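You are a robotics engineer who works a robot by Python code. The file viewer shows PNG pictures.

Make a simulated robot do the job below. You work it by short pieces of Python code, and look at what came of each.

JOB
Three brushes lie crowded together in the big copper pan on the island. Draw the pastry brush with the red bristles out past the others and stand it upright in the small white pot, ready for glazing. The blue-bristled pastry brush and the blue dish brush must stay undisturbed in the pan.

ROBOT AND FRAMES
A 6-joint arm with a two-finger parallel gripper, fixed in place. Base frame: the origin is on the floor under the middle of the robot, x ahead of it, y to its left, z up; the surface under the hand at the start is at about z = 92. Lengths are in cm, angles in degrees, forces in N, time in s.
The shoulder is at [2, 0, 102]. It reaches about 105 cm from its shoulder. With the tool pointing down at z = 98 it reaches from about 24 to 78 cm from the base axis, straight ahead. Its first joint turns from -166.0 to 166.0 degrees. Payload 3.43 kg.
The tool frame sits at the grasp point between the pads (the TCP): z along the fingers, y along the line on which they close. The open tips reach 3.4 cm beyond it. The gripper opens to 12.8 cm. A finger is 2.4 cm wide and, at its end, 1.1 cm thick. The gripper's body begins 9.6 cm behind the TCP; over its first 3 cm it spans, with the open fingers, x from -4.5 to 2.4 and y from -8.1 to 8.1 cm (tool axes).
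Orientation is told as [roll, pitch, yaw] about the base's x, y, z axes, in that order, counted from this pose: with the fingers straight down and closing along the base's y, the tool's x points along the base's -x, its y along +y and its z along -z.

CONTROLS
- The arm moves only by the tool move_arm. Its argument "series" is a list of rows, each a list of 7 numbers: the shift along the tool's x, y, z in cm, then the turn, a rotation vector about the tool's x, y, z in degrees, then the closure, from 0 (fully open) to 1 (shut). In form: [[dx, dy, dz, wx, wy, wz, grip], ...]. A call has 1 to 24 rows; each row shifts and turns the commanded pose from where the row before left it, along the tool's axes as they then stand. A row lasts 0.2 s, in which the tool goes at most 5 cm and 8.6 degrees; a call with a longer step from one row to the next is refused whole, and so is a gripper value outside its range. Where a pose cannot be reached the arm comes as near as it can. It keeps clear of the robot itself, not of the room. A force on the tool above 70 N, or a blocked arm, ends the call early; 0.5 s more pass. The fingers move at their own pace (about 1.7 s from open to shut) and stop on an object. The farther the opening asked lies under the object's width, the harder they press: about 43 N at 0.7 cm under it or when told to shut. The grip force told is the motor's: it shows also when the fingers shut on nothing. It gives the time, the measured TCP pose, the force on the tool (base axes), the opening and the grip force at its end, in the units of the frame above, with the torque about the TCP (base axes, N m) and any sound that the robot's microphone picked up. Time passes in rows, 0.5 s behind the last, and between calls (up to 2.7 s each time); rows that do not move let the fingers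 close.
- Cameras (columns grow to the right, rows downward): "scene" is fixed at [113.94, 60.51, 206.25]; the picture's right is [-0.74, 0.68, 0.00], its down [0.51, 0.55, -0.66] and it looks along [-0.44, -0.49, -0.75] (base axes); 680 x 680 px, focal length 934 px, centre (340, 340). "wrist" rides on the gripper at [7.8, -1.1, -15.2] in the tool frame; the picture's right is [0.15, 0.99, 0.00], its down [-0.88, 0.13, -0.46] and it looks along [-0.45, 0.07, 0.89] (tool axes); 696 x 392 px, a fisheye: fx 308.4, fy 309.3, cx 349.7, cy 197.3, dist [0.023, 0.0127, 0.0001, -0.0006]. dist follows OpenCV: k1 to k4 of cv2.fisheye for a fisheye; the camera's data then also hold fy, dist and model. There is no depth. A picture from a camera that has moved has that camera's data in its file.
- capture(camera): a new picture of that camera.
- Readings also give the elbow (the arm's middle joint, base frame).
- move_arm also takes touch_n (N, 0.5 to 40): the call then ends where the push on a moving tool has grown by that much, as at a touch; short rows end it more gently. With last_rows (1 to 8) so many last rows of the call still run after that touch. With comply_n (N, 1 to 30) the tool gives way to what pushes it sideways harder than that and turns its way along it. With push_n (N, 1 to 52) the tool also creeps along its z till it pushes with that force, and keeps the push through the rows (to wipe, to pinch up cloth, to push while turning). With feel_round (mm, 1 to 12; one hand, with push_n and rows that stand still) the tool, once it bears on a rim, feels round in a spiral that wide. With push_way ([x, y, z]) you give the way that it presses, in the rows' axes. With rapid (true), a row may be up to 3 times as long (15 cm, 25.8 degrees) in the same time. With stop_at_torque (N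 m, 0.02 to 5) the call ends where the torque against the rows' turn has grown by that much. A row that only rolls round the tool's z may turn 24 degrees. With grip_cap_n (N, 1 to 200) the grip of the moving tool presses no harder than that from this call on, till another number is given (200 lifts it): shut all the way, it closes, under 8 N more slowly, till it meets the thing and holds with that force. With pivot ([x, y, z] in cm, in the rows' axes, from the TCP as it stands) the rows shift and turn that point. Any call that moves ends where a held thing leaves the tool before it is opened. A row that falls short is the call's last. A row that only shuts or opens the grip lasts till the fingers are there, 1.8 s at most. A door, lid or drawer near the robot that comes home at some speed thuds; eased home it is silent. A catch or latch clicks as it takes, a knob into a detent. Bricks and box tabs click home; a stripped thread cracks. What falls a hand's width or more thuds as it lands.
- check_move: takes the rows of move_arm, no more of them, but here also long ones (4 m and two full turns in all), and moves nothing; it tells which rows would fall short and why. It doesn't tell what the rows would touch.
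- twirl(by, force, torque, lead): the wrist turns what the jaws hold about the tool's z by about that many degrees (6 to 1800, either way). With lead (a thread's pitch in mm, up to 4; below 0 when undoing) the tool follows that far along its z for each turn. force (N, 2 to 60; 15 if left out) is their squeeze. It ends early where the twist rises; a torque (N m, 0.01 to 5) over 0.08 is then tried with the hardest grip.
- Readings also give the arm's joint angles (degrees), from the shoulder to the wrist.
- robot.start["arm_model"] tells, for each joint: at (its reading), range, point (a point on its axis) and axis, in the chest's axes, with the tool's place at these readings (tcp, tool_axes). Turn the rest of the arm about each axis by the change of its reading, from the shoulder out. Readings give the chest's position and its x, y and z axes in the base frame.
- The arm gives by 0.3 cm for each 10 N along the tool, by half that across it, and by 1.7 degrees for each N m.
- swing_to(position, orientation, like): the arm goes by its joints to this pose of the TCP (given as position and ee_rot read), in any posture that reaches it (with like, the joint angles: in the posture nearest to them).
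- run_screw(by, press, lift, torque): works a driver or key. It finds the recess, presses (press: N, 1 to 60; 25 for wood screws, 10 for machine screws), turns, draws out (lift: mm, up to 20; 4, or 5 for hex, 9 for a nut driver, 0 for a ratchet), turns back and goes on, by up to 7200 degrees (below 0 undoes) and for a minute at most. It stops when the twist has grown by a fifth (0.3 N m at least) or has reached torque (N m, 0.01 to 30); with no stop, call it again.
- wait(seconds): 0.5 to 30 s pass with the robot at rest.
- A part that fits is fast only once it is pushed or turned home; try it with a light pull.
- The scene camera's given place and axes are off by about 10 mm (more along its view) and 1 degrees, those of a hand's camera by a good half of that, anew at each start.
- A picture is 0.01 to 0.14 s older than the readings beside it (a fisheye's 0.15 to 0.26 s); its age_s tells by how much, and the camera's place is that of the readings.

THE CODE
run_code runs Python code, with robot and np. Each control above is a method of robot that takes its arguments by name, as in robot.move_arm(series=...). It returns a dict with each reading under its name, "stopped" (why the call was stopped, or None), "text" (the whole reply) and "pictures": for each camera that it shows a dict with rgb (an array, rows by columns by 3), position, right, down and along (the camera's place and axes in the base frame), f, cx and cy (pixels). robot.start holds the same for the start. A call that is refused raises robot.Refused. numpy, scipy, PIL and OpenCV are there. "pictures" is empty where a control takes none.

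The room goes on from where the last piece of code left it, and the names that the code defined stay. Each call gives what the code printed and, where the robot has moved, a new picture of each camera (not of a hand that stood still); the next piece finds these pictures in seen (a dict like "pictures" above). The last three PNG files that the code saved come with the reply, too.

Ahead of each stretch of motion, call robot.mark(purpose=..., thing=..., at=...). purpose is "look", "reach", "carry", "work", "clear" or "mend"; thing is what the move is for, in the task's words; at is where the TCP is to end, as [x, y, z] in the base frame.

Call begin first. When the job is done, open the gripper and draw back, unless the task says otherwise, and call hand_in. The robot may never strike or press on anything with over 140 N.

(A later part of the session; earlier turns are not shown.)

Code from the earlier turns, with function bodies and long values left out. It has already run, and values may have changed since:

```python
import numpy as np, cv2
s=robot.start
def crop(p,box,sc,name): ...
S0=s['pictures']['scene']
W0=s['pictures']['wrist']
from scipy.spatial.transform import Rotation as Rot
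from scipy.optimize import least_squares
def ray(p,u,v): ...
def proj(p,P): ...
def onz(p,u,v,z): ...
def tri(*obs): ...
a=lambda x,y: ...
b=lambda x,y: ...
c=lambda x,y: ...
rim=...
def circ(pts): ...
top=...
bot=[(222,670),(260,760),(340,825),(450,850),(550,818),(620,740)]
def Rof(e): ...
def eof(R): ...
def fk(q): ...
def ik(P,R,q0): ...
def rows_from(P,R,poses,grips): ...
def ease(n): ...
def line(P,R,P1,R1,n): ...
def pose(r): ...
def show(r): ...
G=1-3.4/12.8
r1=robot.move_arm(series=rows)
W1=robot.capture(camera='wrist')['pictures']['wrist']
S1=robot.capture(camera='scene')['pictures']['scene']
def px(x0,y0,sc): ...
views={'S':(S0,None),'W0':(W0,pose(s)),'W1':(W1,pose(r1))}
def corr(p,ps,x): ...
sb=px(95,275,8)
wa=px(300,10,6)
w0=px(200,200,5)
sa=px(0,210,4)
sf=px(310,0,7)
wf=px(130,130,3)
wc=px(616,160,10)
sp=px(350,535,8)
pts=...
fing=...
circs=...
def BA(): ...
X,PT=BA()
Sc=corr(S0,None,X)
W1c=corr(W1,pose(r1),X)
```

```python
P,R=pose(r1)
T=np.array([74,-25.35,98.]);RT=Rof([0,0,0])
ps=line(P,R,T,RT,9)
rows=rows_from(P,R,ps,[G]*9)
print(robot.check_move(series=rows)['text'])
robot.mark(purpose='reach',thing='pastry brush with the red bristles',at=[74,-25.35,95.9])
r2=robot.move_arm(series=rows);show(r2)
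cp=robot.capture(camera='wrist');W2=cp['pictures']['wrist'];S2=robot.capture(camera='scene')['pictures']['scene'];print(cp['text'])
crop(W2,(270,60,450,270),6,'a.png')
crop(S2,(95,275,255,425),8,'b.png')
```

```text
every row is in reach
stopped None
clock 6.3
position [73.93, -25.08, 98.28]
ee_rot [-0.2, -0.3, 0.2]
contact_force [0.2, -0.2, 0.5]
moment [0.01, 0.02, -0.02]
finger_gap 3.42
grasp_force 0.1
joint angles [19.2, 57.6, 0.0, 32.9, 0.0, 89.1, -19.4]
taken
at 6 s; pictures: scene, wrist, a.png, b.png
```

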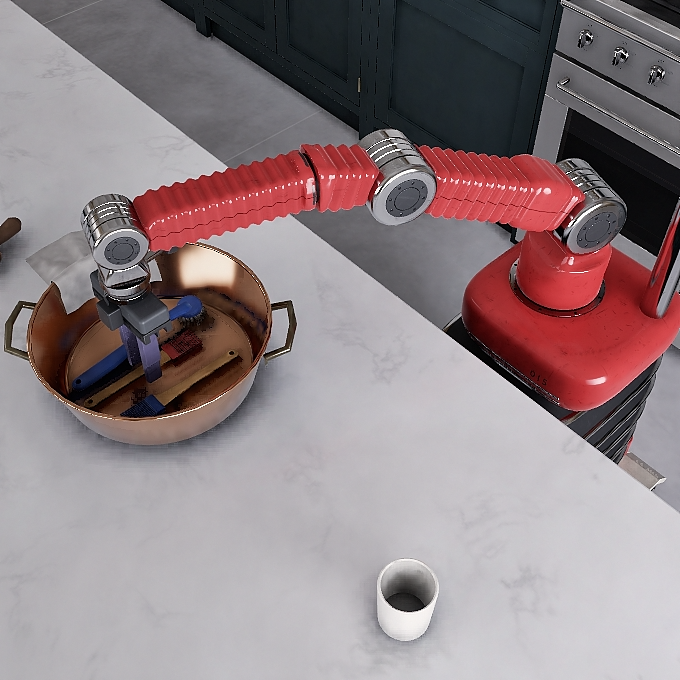

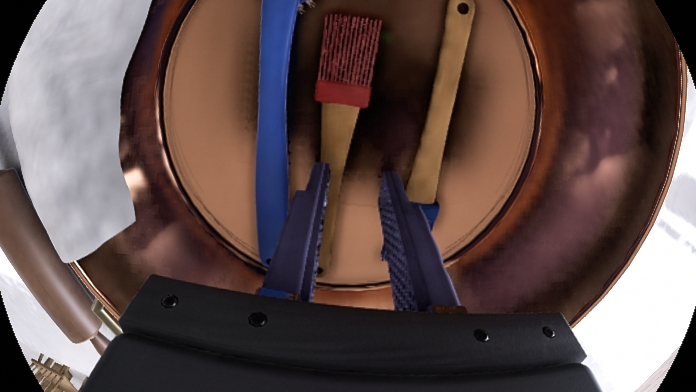

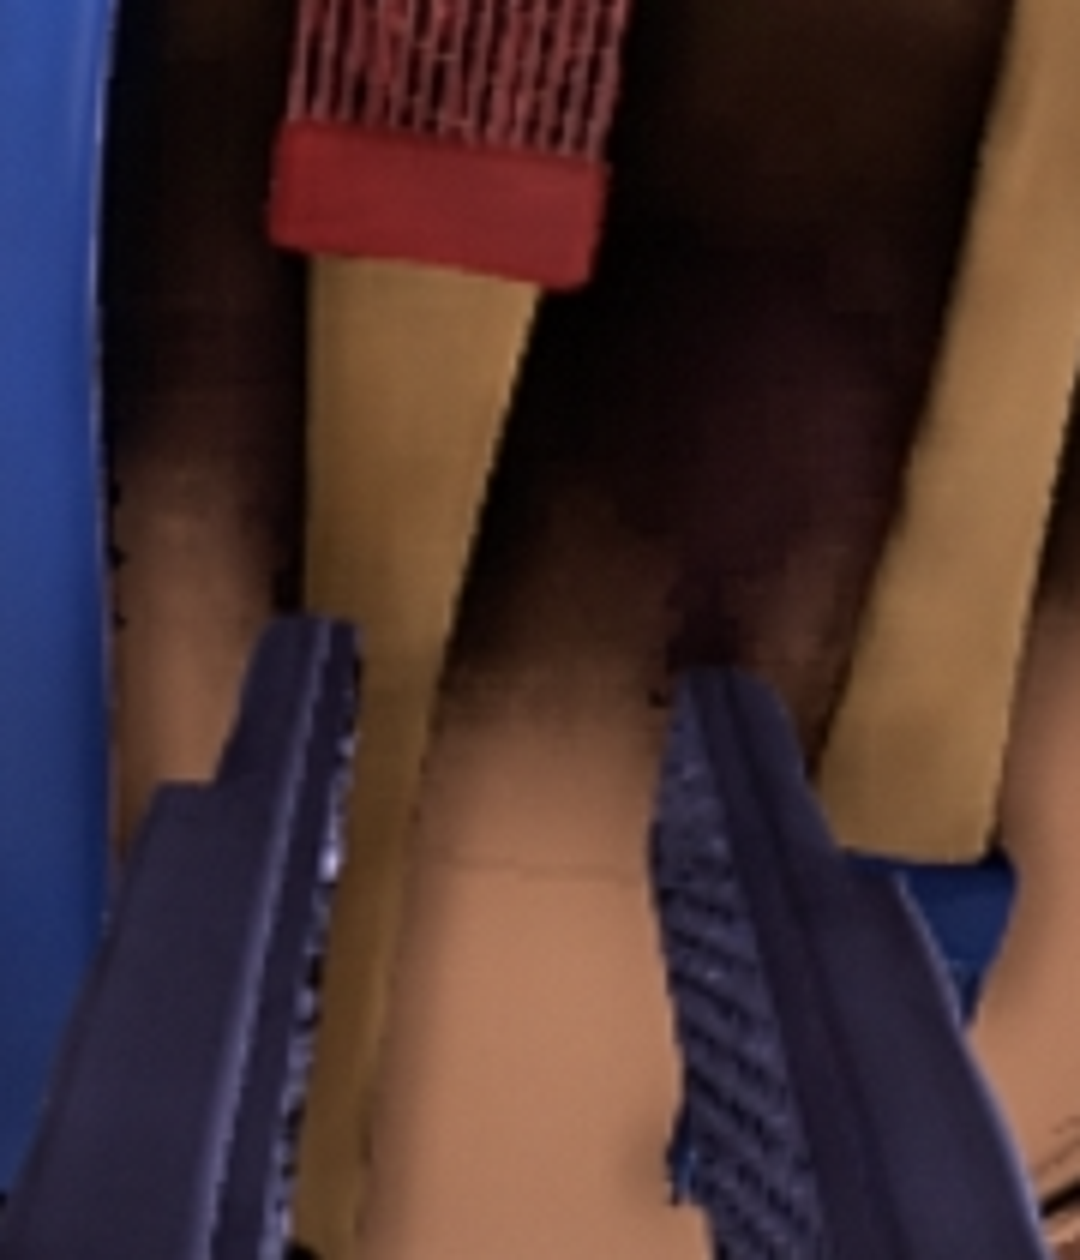

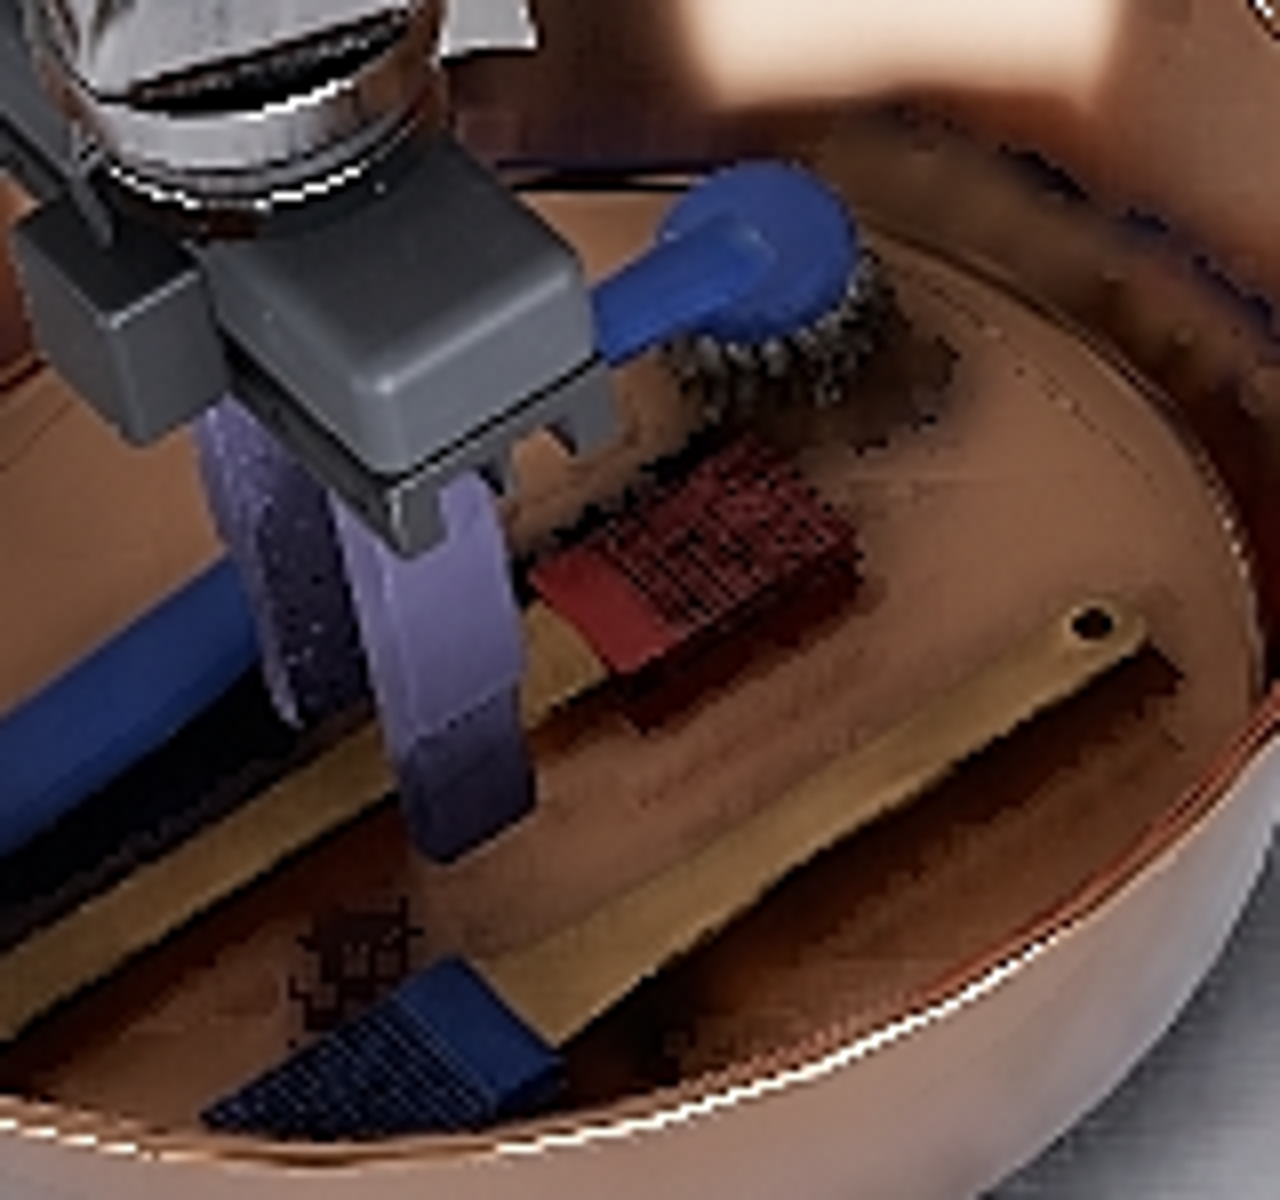

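```python
print(r2['text'])
W2b=robot.capture(camera='wrist')['pictures']['wrist'];S2b=robot.capture(camera='scene')['pictures']['scene']
print(W2['position'],W2b['position'])
crop(W2b,(290,0,490,130),6,'a.png')
crop(S2b,(60,310,220,430),8,'b.png')
crop(W2b,(245,140,405,310),7,'c.png')
```

```text
clock: 6.3
position: [73.93, -25.08, 98.28]
ee_rot: [-0.2, -0.3, 0.2]
contact_force: [0.2, -0.2, 0.5]
moment: [0.01, 0.02, -0.02]
finger_gap: 3.42
grasp_force: 0.1
joint angles: [19.2, 57.6, 0.0, 32.9, 0.0, 89.1, -19.4]
elbow: [35.91, -11.6, 120.22]
joints allow a turn about the tool's z of: [190.0, -150.0]
chest position: [0.06, 0.01, 101.85]
chest axes: [[1.0, 0.0, -0.0005], [0.0, 1.0, 0.0], [0.0005, 0.0, 1.0]]
[ 66.19 -26.15 113.61] [ 66.19 -26.15 113.61]
at 6 s; pictures: a.png, b.png, c.png
```

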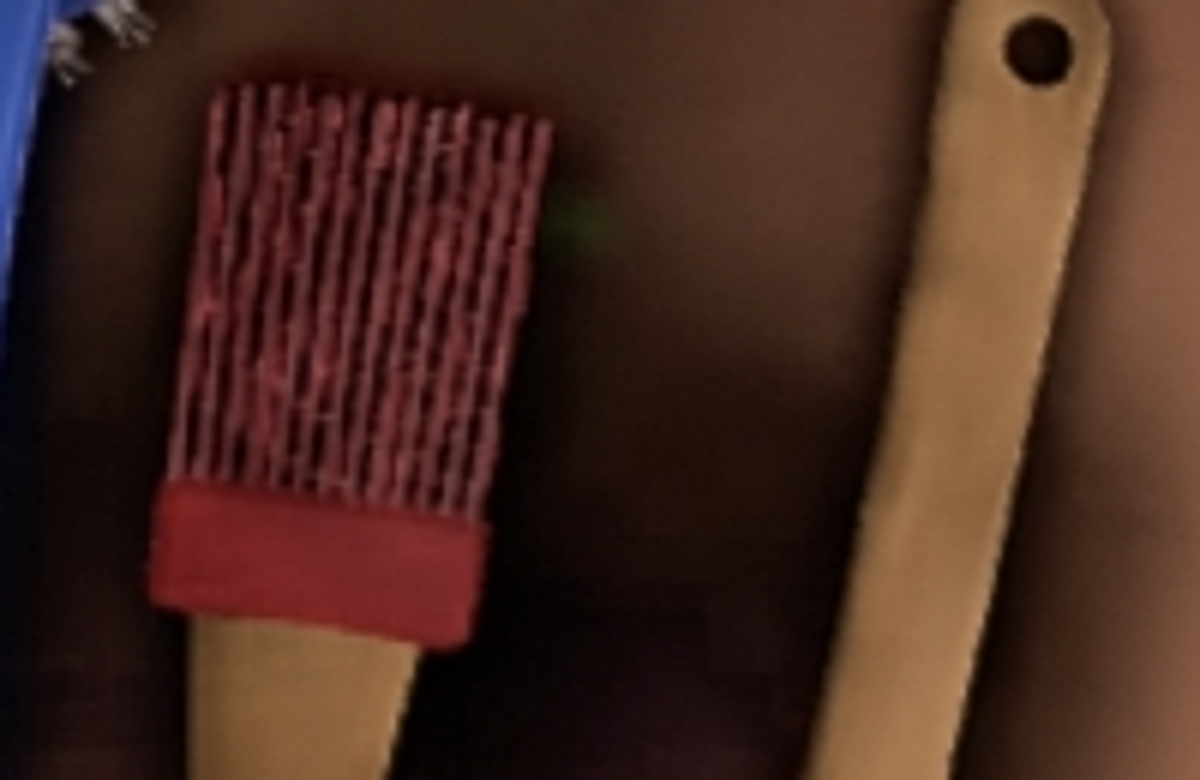

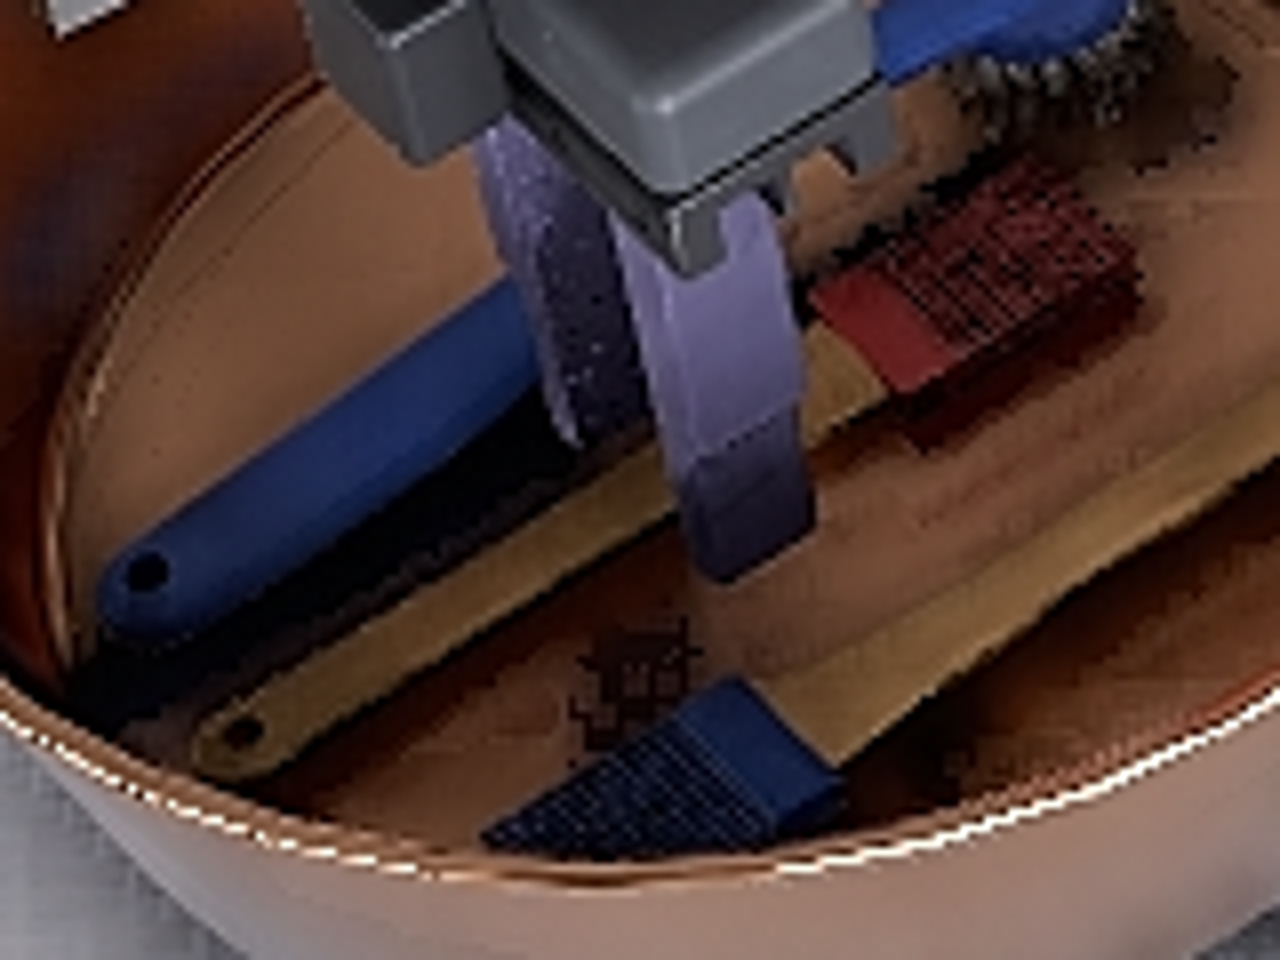

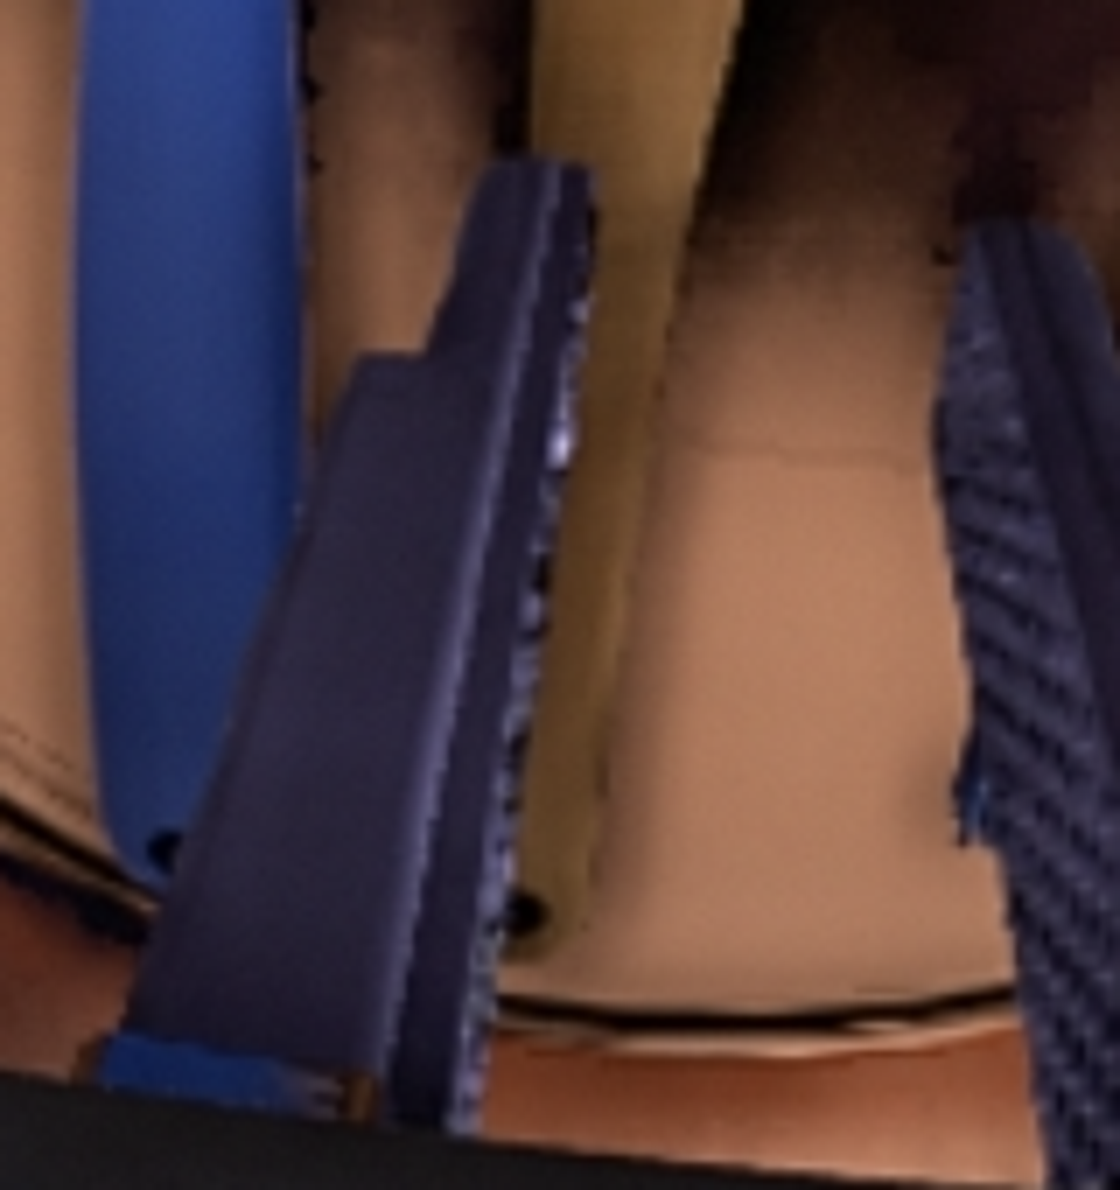

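```python
views['W2']=(W2b,pose(r2))
w2=px(290,0,6);s2=px(60,310,8);w3=px(245,140,7);w4=px(270,60,6)
pts['bhole'].append(('W2',w2(1039,52)))
pts['bc+'].append(('W2',w4(1018,872)))
pts['rc+'][0]=('S',sb(772,645))
pts.update({'n_rc-':[('S',s2(808,298)),('W2',w2(149,601))],'n_rc+':[('S',s2(900,393)),('W2',w2(470,650))],
 'n_rt-':[('S',s2(1030,155)),('W2',w2(213,86))],'n_rt+':[('S',s2(1135,250)),('W2',w2(555,118))],
 'n_rhole':[('S',s2(244,731)),('W2',w3(522,914))],'dhole':[('S',s2(147,572)),('W2',w3(172,851))]})
fing+= [('S',r2,-1,-1,0,s2(582,450)),('S',r2,-1,1,1,s2(722,584)),('S',r2,1,1,1,s2(818,527))]
X,PT=BA()
W2c=corr(W2b,pose(r2),X);Sc=corr(S0,None,X);W1c=corr(W1,pose(r1),X)
for l,r_ in [((312,270),(540,298)),((306,450),(488,475)),((303,590),(455,610))]:
    A=onz(W2c,*w4(*l),93.35);B=onz(W2c,*w4(*r_),93.35);print((A+B)/2,np.linalg.norm(A-B).round(2))
print([onz(W2c,*w3(*q),93.35) for q in [(690,230),(660,400),(635,560),(603,780)]])
for z in (94,95,96): print('dish edge',[onz(W2c,*w3(*q),z) for q in [(298,20),(306,200),(306,400),(300,500)]])
```

```text
scene [ 0.46 -0.05  0.99  0.91  0.19 -0.29] wrist [ 0.6  -0.4   0.13 -0.23  0.04  0.43] fing [3.4  1.13 1.06]
pot [ 72.02  29.01  92.16 100.74   3.42   3.73] [0.14 0.11 0.21 0.19 0.07 0.03] rms 0.7312559084183098 3.989298683568369
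rc- [ 66.49 -26.92  93.47] [0.09 0.08 0.18]
rc+ [ 66.59 -23.49  93.57] [0.07 0.07 0.2 ]
rt- [ 60.92 -26.89  93.5 ] [0.07 0.08 0.21]
rt+ [ 60.86 -23.51  93.58] [0.07 0.08 0.19]
rhole [ 80.65 -25.32  93.31] [0.08 0.08 0.15]
bhole [ 61.55 -19.93  93.43] [0.06 0.06 0.15]
bc- [ 75.54 -21.75  93.25] [0.08 0.08 0.15]
bc+ [ 75.53 -18.27  93.45] [0.06 0.06 0.12]
dhead [ 61.34 -30.67  95.7 ] [0.07 0.09 0.22]
n_rc- [ 69.13 -28.35  93.47] [0.05 0.06 0.19]
n_rc+ [ 69.17 -24.87  93.67] [0.05 0.05 0.16]
n_rt- [ 63.59 -28.36  93.52] [0.06 0.06 0.23]
n_rt+ [ 63.43 -24.87  93.52] [0.06 0.05 0.2 ]
n_rhole [ 83.2  -26.69  93.36] [0.09 0.06 0.13]
dhole [ 82.6  -30.94  93.74] [0.09 0.06 0.13]
[ 69.41 -26.62  93.35] 2.51
[ 71.48 -26.67  93.35] 2.07
[ 73.15 -26.67  93.35] 1.78
[array([ 74.01, -25.82,  93.35]), array([ 75.96, -25.88,  93.35]), array([ 77.94, -25.9 ,  93.35]), array([ 80.99, -25.92,  93.35])]
dish edge [array([ 72.1 , -29.83,  94.  ]), array([ 73.93, -29.63,  94.  ]), array([ 76.14, -29.51,  94.  ]), array([ 77.34, -29.52,  94.  ])]
dish edge [array([ 71.76, -29.66,  95.  ]), array([ 73.5 , -29.47,  95.  ]), array([ 75.6 , -29.36,  95.  ]), array([ 76.73, -29.37,  95.  ])]
dish edge [array([ 71.43, -29.49,  96.  ]), array([ 73.08, -29.32,  96.  ]), array([ 75.06, -29.21,  96.  ]), array([ 76.13, -29.21,  96.  ])]
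at 6 s; pictures: none, as the robot has not moved
```

```python
P,R=pose(r2)
def ontool(p,uv,xt):
    o,d=ray(p,*uv);o=R.T@(o-P);d=R.T@d;return o+d*(xt-o[0])/d[0]
for q in [(360,622),(262,620),(215,783),(157,787),(100,980),(10,1240)]: print(q,ontool(W2c,w4(*q),1.15))
def ony(p,uv,y):
    o,d=ray(p,*uv);return o+d*(y-o[1])/d[1]
for q in [(360,668),(440,610),(500,567),(560,515),(640,450)]: print('dish mid',ony(Sc,sa(*q),-30.75))
for z in (94.5,95.5): print([onz(W2c,*w3(*q),z) for q in [(76,300),(306,320),(80,480),(302,490)]],[onz(W1c,*q,z) for q in [(287.5,150),(308.5,152)]])
for pit in (0,-2,-3,-4):
  for z in (95.9,100,104): print(pit,z,ik(np.array([75.8,-26.6,z]),Rof([0,pit,0]),[20,60,0,30,0,90,-20]))
```

```text
(360, 622) [ 1.15 -1.73  3.28]
(262, 620) [ 1.15 -2.76  2.98]
(215, 783) [ 1.15 -2.76 -0.97]
(157, 787) [ 1.15 -3.23 -1.18]
(100, 980) [ 1.15 -3.17 -4.27]
(10, 1240) [ 1.15 -3.21 -7.14]
dish mid [ 80.71 -30.75  93.43]
dish mid [ 76.95 -30.75  93.89]
dish mid [ 74.09 -30.75  94.21]
dish mid [ 71.11 -30.75  95.02]
dish mid [ 67.12 -30.75  95.87]
[array([ 75.09, -31.83,  94.5 ]), array([ 74.99, -29.48,  94.5 ]), array([ 77.15, -31.79,  94.5 ]), array([ 76.91, -29.43,  94.5 ])] [array([ 74.37, -32.02,  94.5 ]), array([ 74.32, -29.69,  94.5 ])]
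[array([ 74.59, -31.55,  95.5 ]), array([ 74.49, -29.33,  95.5 ]), array([ 76.54, -31.51,  95.5 ]), array([ 76.32, -29.27,  95.5 ])] [array([ 73.92, -31.85,  95.5 ]), array([ 73.87, -29.6 ,  95.5 ])]
0 95.9 (array([ 19.83,  70.62,   0.  ,  11.45,  -0.  ,  97.65, -19.83]), np.float64(0.1687870612785929))
0 100 (array([ 19.83,  67.75,   0.  ,  11.43,  -0.  ,  99.55, -19.83]), np.float64(0.7485141510290987))
0 104 (array([ 19.83,  64.98,   0.  ,  11.43,  -0.  , 101.18, -19.83]), np.float64(1.4035363994320562))
-2 95.9 (array([ 20.05,  64.13,   0.  ,  24.18,   0.68,  89.83, -20.04]), np.float64(9.215086319613874e-05))
-2 100 (array([ 20.05,  67.66,   0.  ,  11.44,   0.69,  98.5 , -19.93]), np.float64(0.312505297132347))
-2 104 (array([ 20.05,  64.88,   0.  ,  11.43,   0.7 , 100.13, -19.9 ]), np.float64(0.9720690656872648))
-3 95.9 (array([ 20.16,  61.85,   0.  ,  28.6 ,   1.03,  86.75, -20.19]), np.float64(6.933227723493474e-06))
-3 100 (array([ 20.16,  67.6 ,   0.  ,  11.47,   1.04,  97.96, -19.99]), np.float64(0.09530853479655832))
-3 104 (array([ 20.16,  64.84,   0.  ,  11.43,   1.05,  99.61, -19.94]), np.float64(0.7571832699005654))
-4 95.9 (array([ 20.27,  60.04,   0.  ,  32.11,   1.39,  84.12, -20.37]), np.float64(4.192396982827884e-05))
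-4 100 (array([ 20.27,  63.26,   0.  ,  20.01,   1.39,  92.99, -20.16]), np.float64(0.00022449151569503556))
-4 104 (array([ 20.27,  64.79,   0.  ,  11.44,   1.41,  99.08, -19.99]), np.float64(0.5428675333688062))
at 6 s; pictures: none, as the robot has not moved
```

```python
P,R=pose(r2)
G=1-2.6/12.8
T=np.array([75.7,-26.6,97.3]);RT=Rof([0,-3,0])
ps=line(P,R,T,RT,7)
rows=rows_from(P,R,ps,[G]*7)
print(robot.check_move(series=rows)['text'])
robot.mark(purpose='reach',thing='pastry brush with the red bristles',at=[75.7,-26.6,95.9])
r3=robot.move_arm(series=rows);show(r3)
W3=robot.capture(camera='wrist')['pictures']['wrist'];S3=robot.capture(camera='scene')['pictures']['scene']
crop(W3,(270,0,450,280),5,'a.png')
crop(S3,(60,310,220,430),8,'b.png')
```

```text
every row is in reach
stopped None
clock 8.2
position [75.68, -26.73, 97.35]
ee_rot [0.0, -2.7, 0.2]
contact_force [0.8, 0.4, 0.0]
moment [0.02, -0.01, -0.01]
finger_gap 2.61
grasp_force 0.1
joint angles [20.3, 63.7, 0.0, 22.7, 1.1, 91.0, -20.4]
at 8 s; pictures: scene, wrist, a.png, b.png
```

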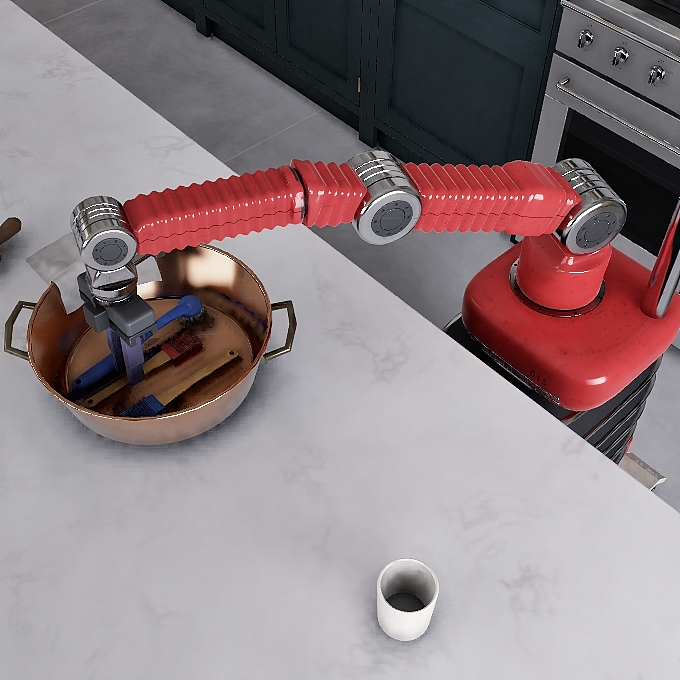

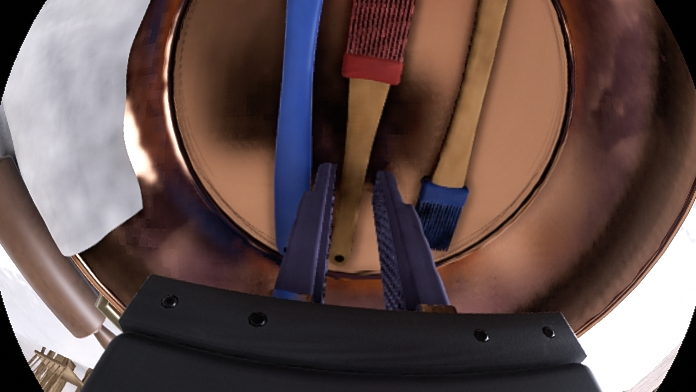

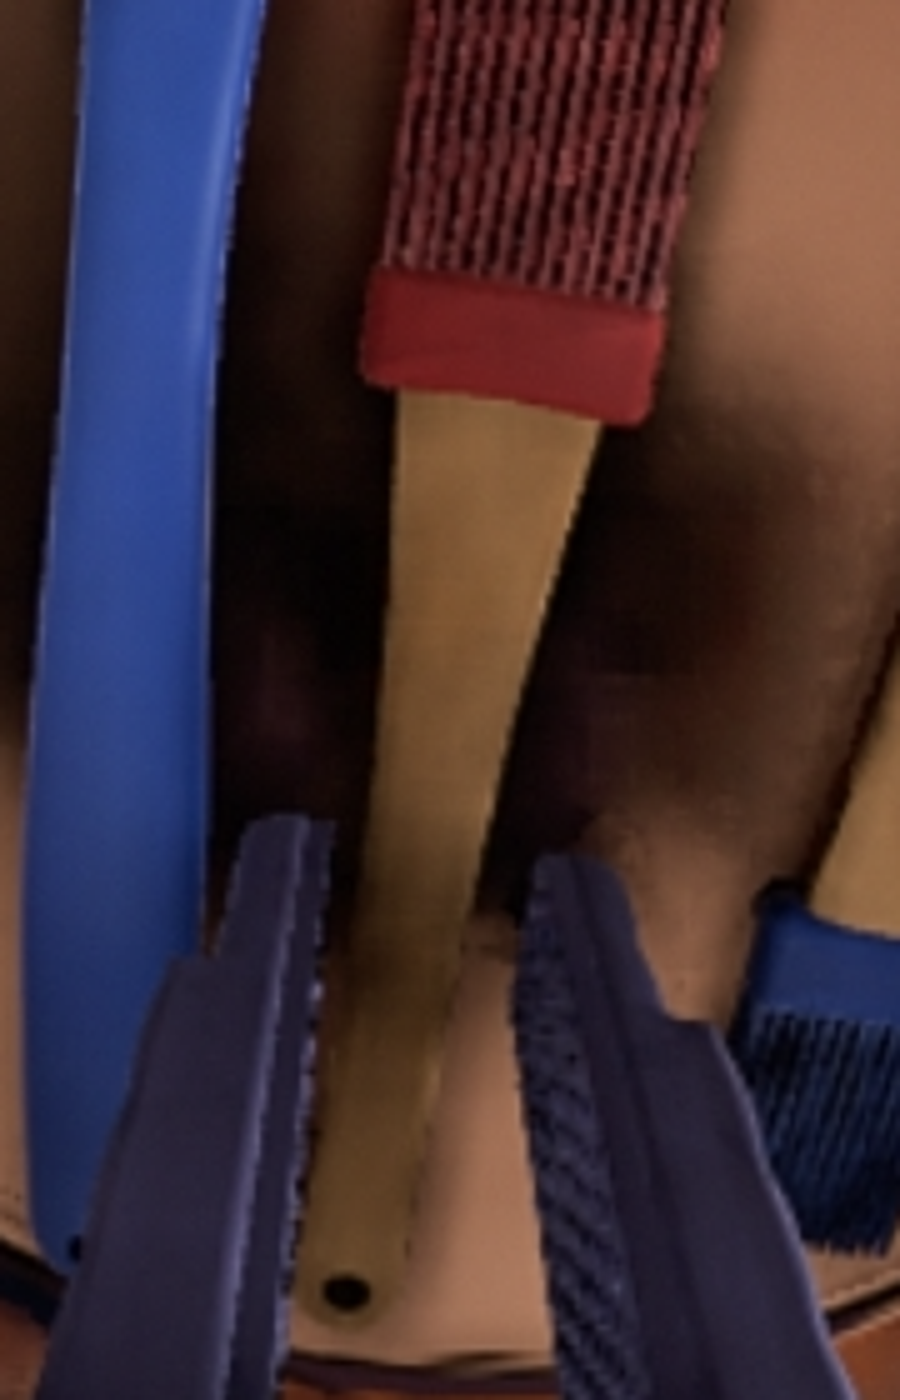

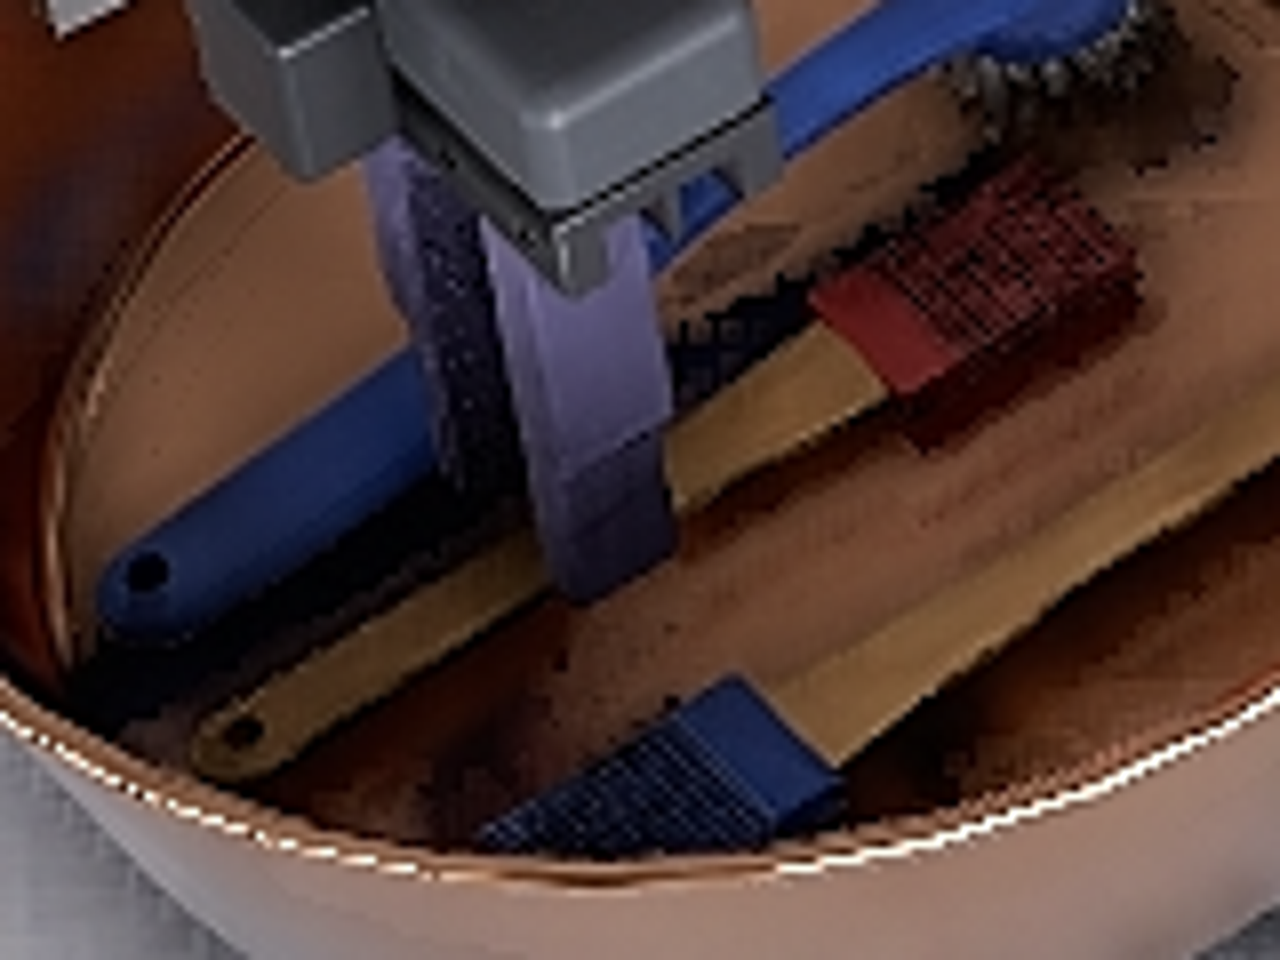

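```python
P,R=pose(r3)
rows=[[*map(float,R.T@np.array([0,0,-d])),0,0,0,G] for d in (.3,.3,.25,.2,.13,.12,.1)]
r4=robot.move_arm(series=rows,touch_n=3);show(r4)
if r4['position'][2]<96.25 and abs(r4['contact_force'][2])<5:
    r5=robot.move_arm(series=[[0,0,0,0,0,0,1]],grip_cap_n=30);show(r5)
W5=robot.capture(camera='wrist')['pictures']['wrist'];S5=robot.capture(camera='scene')['pictures']['scene']
crop(W5,(270,0,450,280),5,'a.png')
crop(S5,(60,310,220,430),8,'b.png')
```

```text
stopped None
clock 9.9
position [75.83, -26.86, 95.91]
ee_rot [0.0, -2.7, 0.2]
contact_force [-0.8, 0.3, 0.2]
moment [-0.01, -0.03, -0.01]
finger_gap 2.61
grasp_force 0.0
joint angles [20.4, 63.1, 0.0, 25.8, 1.1, 88.6, -20.6]
stopped None
clock 11.1
position [75.88, -26.86, 95.88]
ee_rot [0.0, -2.7, 0.2]
contact_force [0.3, 0.5, 0.0]
moment [0.0, -0.08, 0.0]
finger_gap 1.57
grasp_force 25.4
joint angles [20.4, 63.5, 0.0, 25.1, 1.1, 88.9, -20.5]
at 11 s; pictures: scene, wrist, a.png, b.png
```

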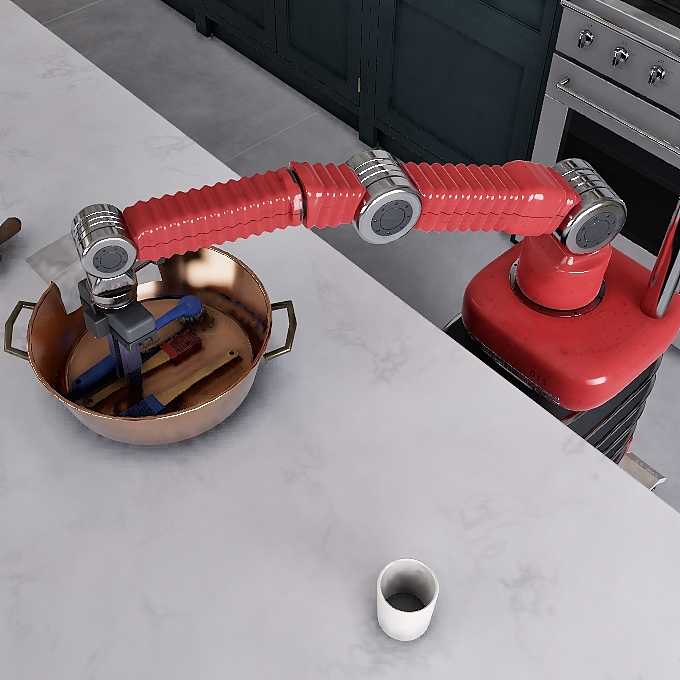

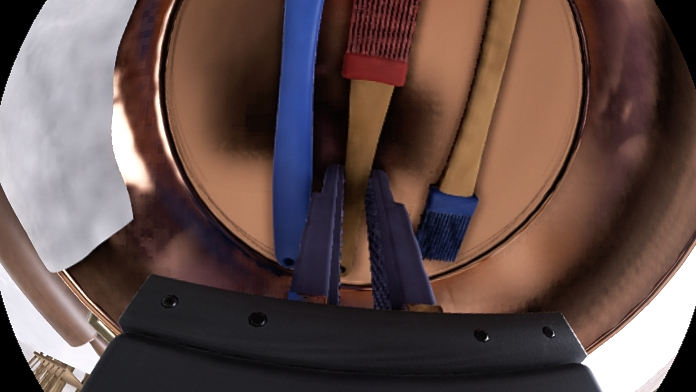

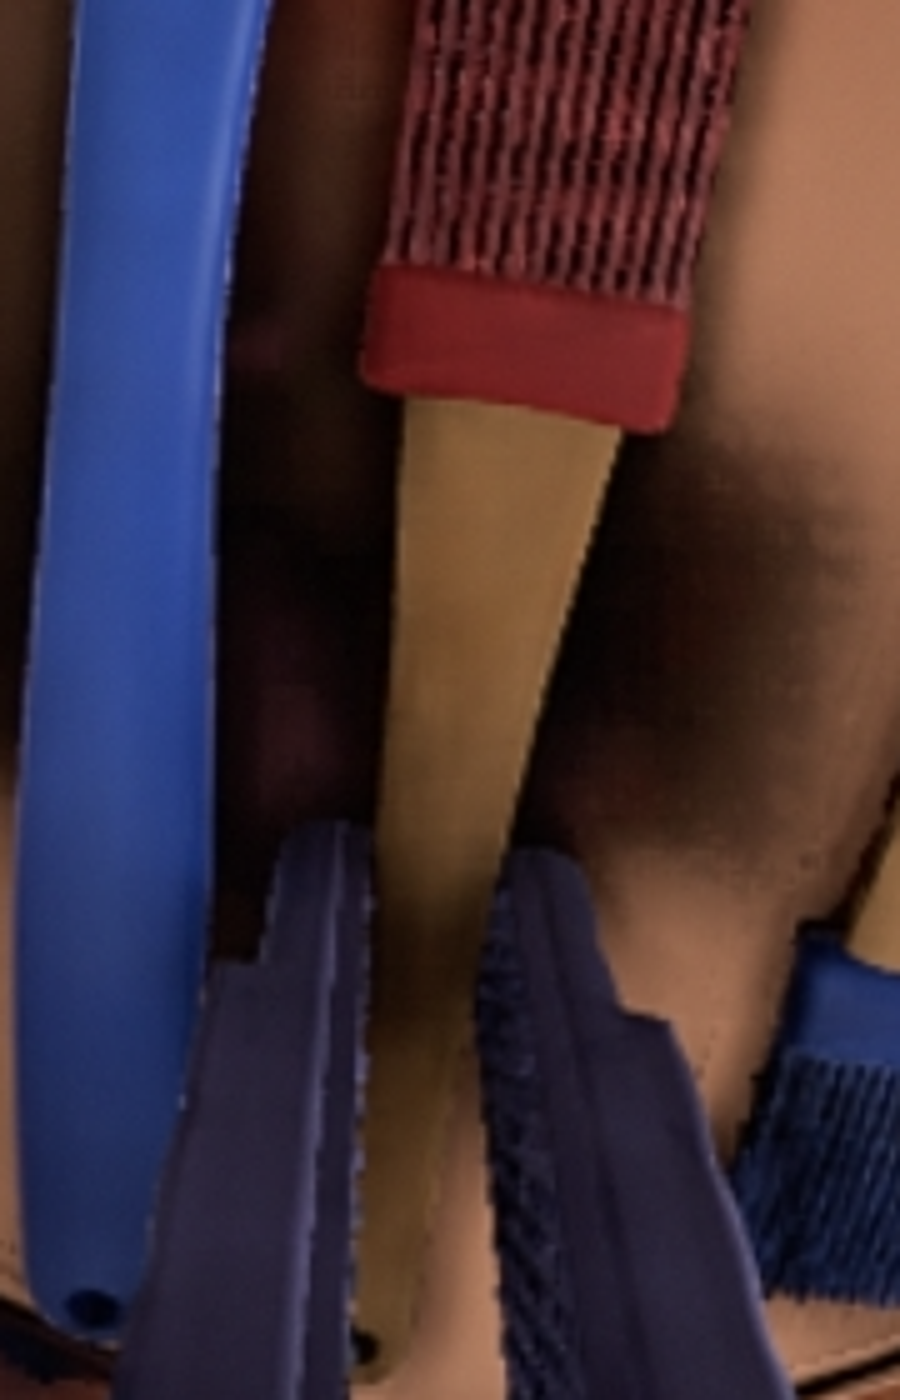

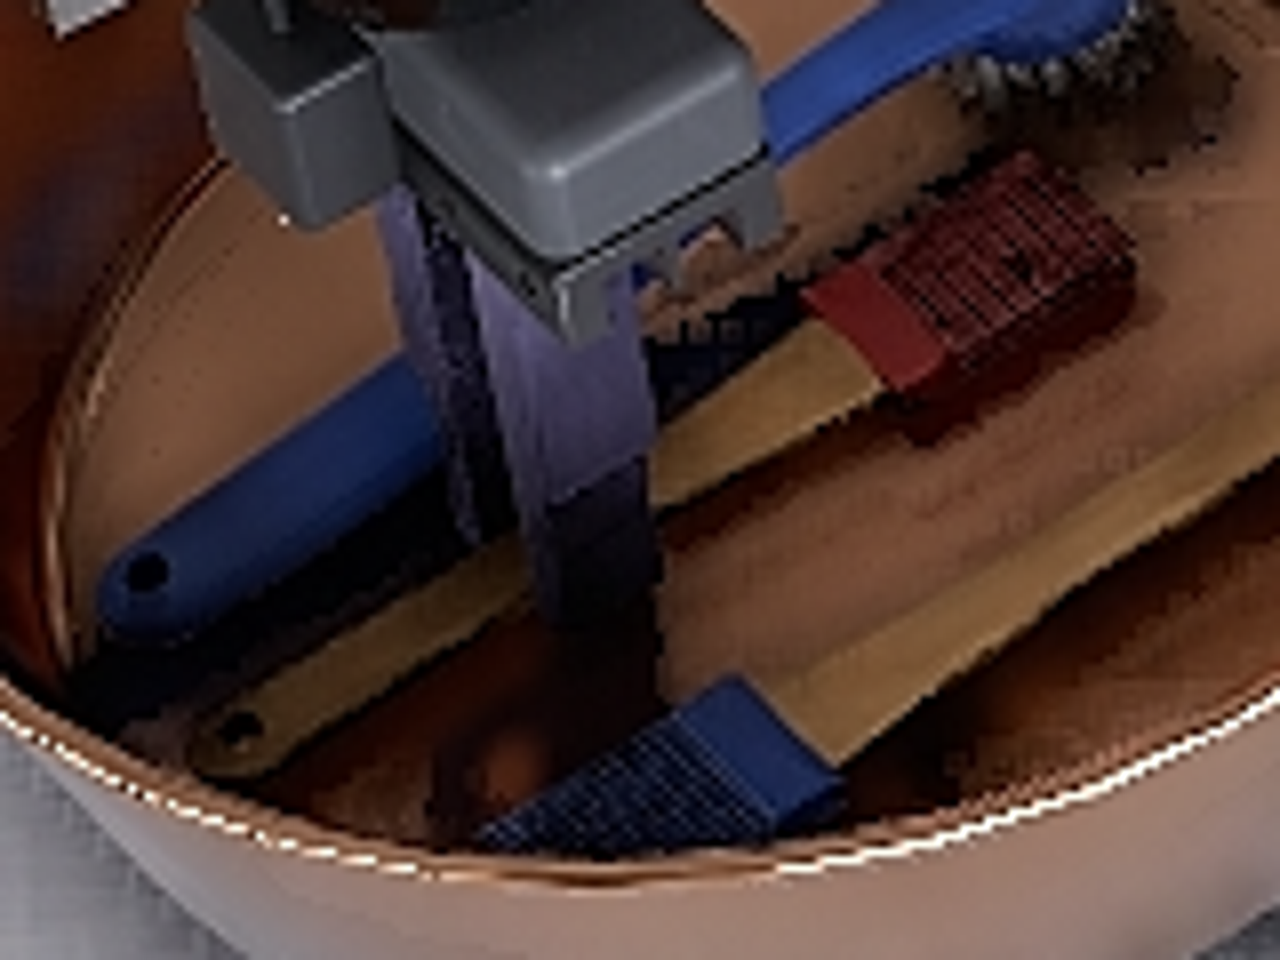

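```python
P5,R5=pose(r5)
tipT=R5.T@(np.array([63.5,-26.72,92.98])-P5);endT=R5.T@(np.array([84.1,-26.8,93.0])-P5);print(tipT,endT)
for z in (92.3,92.6,93,93.5):
    Q=np.array([onz(Sc,*sp(*q),z) for q in [(295,512),(350,473),(420,460),(490,471),(555,510),(597,558)]]);print(z,np.hypot(Q[:,0]-X[15],Q[:,1]-X[16]))
Q=np.array([onz(Sc,*sp(*q),X[18]) for q in [(245,400),(682,410),(470,614),(460,210),(330,570),(610,572)]]);print('inner rim',np.hypot(Q[:,0]-X[15],Q[:,1]-X[16]))
pot=X[15:17].copy();yaw=np.degrees(np.arctan2(pot[1],pot[0]-2));u=np.array([np.cos(np.radians(yaw)),np.sin(np.radians(yaw)),0])
RP=Rof([0,-83,yaw])
PP=np.r_[pot,103.5]+0.6*u-RP@tipT;print('pre',PP,yaw)
PL=np.array([72,-24,113.]);RL=Rof([0,-8,0])
qL,e=ik(PL,RL,r5['joint angles']);print(qL,e)
qP,e=ik(PP,RP,[-22,20,0,110,0,-40,0]);print(qP,e)
for p,r in line(P5,R5,PL,RL,11): print(p,'tip',p+r@tipT,'end',p+r@endT,ik(p,r,r5['joint angles'])[0][3].round(1))
print()
for t in np.linspace(0,1,13):
    p,r,_=fk(qL+(qP-qL)*t);tp=p+r@tipT;print(p,'tip',tp,'dpan',np.hypot(tp[0]-71.1,tp[1]+26).round(1),'cam',p+r@np.array([8.4,-1.4,-15.1]))
```

```text
[12.5   0.18  2.31] [-8.08  0.03  3.26]
92.3 [3.05 3.12 3.11 3.13 3.1  3.12]
92.6 [2.97 3.   2.97 2.99 2.98 3.03]
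93 [2.86 2.84 2.78 2.79 2.82 2.92]
93.5 [2.74 2.64 2.54 2.56 2.63 2.79]
inner rim [3.4  3.31 3.4  3.26 3.48 3.4 ]
pre [ 71.93  28.78 116.19] 22.50620613109551
[ 19.85  47.71   0.    30.68   2.71  94.09 -19.48] 8.407352940764667e-05
[-22.3   16.99   0.   107.91  -0.43 -27.88   0.35] 3.733844106232225e-05
[ 75.79 -26.79  96.28] tip [ 63.42 -26.65  93.35] end [ 84.02 -26.73  93.42] 26.4
[ 75.54 -26.61  97.37] tip [ 63.19 -26.47  94.37] end [ 83.78 -26.55  94.56] 27.9
[ 75.17 -26.34  99.01] tip [ 62.84 -26.19  95.9 ] end [ 83.44 -26.28  96.26] 29.7
[ 74.71 -26.   101.03] tip [ 62.42 -25.85  97.78] end [ 83.01 -25.95  98.37] 31.3
[ 74.2  -25.62 103.28] tip [ 61.95 -25.47  99.88] end [ 82.53 -25.58 100.73] 32.5
[ 73.68 -25.24 105.6 ] tip [ 61.47 -25.07 102.06] end [ 82.04 -25.19 103.16] 33.0
[ 73.17 -24.86 107.85] tip [ 61.   -24.69 104.16] end [ 81.56 -24.82 105.51] 32.9
[ 72.71 -24.52 109.87] tip [ 60.58 -24.35 106.05] end [ 81.12 -24.49 107.62] 32.4
[ 72.34 -24.25 111.51] tip [ 60.25 -24.07 107.57] end [ 80.77 -24.22 109.33] 31.7
[ 72.09 -24.07 112.6 ] tip [ 60.02 -23.88 108.6 ] end [ 80.54 -24.03 110.47] 31.0
[ 72. -24. 113.] tip [ 59.94 -23.82 108.97] end [ 80.45 -23.97 110.89] 30.7

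[ 72. -24. 113.] tip [ 59.94 -23.82 108.97] dpan 11.4 cam [ 61.58 -25.4  126.78]
[ 75.55 -20.44 112.29] tip [ 63.97 -20.69 107.03] dpan 8.9 cam [ 63.79 -21.69 124.96]
[ 78.6  -16.48 111.77] tip [ 67.66 -17.16 105.33] dpan 9.5 cam [ 65.59 -17.78 123.16]
[ 81.09 -12.19 111.46] tip [ 70.93 -13.27 103.89] dpan 12.7 cam [ 66.97 -13.73 121.4 ]
[ 82.96  -7.63 111.35] tip [ 73.73  -9.04 102.72] dpan 17.2 cam [ 67.9   -9.57 119.7 ]
[ 84.17  -2.85 111.42] tip [ 75.98  -4.52 101.83] dpan 22.0 cam [ 68.35  -5.34 118.07]
[ 84.66   2.05 111.68] tip [ 77.63   0.23 101.23] dpan 27.0 cam [ 68.32  -1.11 116.53]
[ 84.41   6.99 112.1 ] tip [ 78.63   5.15 100.93] dpan 32.1 cam [ 67.78   3.08 115.09]
[ 83.4   11.87 112.69] tip [ 78.93  10.16 100.9 ] dpan 37.0 cam [ 66.75   7.17 113.76]
[ 81.63  16.59 113.41] tip [ 78.49  15.18 101.16] dpan 41.8 cam [ 65.2   11.1  112.55]
[ 79.1   21.05 114.24] tip [ 77.28  20.1  101.69] dpan 46.5 cam [ 63.17  14.82 111.46]
[ 75.86  25.15 115.18] tip [ 75.31  24.82 102.48] dpan 51.0 cam [ 60.65  18.26 110.51]
[ 71.93  28.78 116.19] tip [ 72.58  29.24 103.5 ] dpan 55.3 cam [ 57.68  21.36 109.69]
at 11 s; pictures: none, as the robot has not moved
```

```python
def H(P,R):
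    M=np.eye(4);M[:3,:3]=R;M[:3,3]=P;return M
inv=np.linalg.inv
C=H(np.array([70,-25.3,111.]),Rof([0,-5,0]))
C=C@inv(H(*pose(r1)))@H(np.array([74,-25.35,98.]),Rof([0,0,0]))
C=C@inv(H(*pose(r2)))@H(np.array([75.7,-26.6,97.3]),Rof([0,-3,0]))
C[2,3]-=1.4
print('commanded',C[:3,3],eof(C[:3,:3]))
CP,CR=C[:3,3].copy(),C[:3,:3].copy()
PL=np.array([72.3,-23.3,113.]);RL=Rof([0,-8,0])
ps=line(CP,CR,PL,RL,11)
rows=rows_from(CP,CR,ps,[1]*11)
ck=robot.check_move(series=rows)['text'];print(ck)
assert 'every row' in ck
robot.mark(purpose='carry',thing='pastry brush with the red bristles',at=PL.tolist())
r6=robot.move_arm(series=rows);show(r6);CP,CR=PL,RL
W6=robot.capture(camera='wrist')['pictures']['wrist'];S6=robot.capture(camera='scene')['pictures']['scene']
crop(W6,(270,0,450,280),5,'a.png')
crop(S6,(0,210,310,460),4,'b.png')
```

```text
commanded [ 75.84 -26.77  95.87] [ 0.1  -3.   -0.01]
every row is in reach
stopped None
clock 14.1
position [72.33, -23.44, 112.91]
ee_rot [0.1, -8.0, 0.1]
contact_force [0.0, -0.1, -0.4]
moment [-0.01, -0.01, -0.02]
finger_gap 1.57
grasp_force 25.3
joint angles [19.4, 48.0, 0.0, 29.9, 2.7, 94.5, -19.1]
at 14 s; pictures: scene, wrist, a.png, b.png
```

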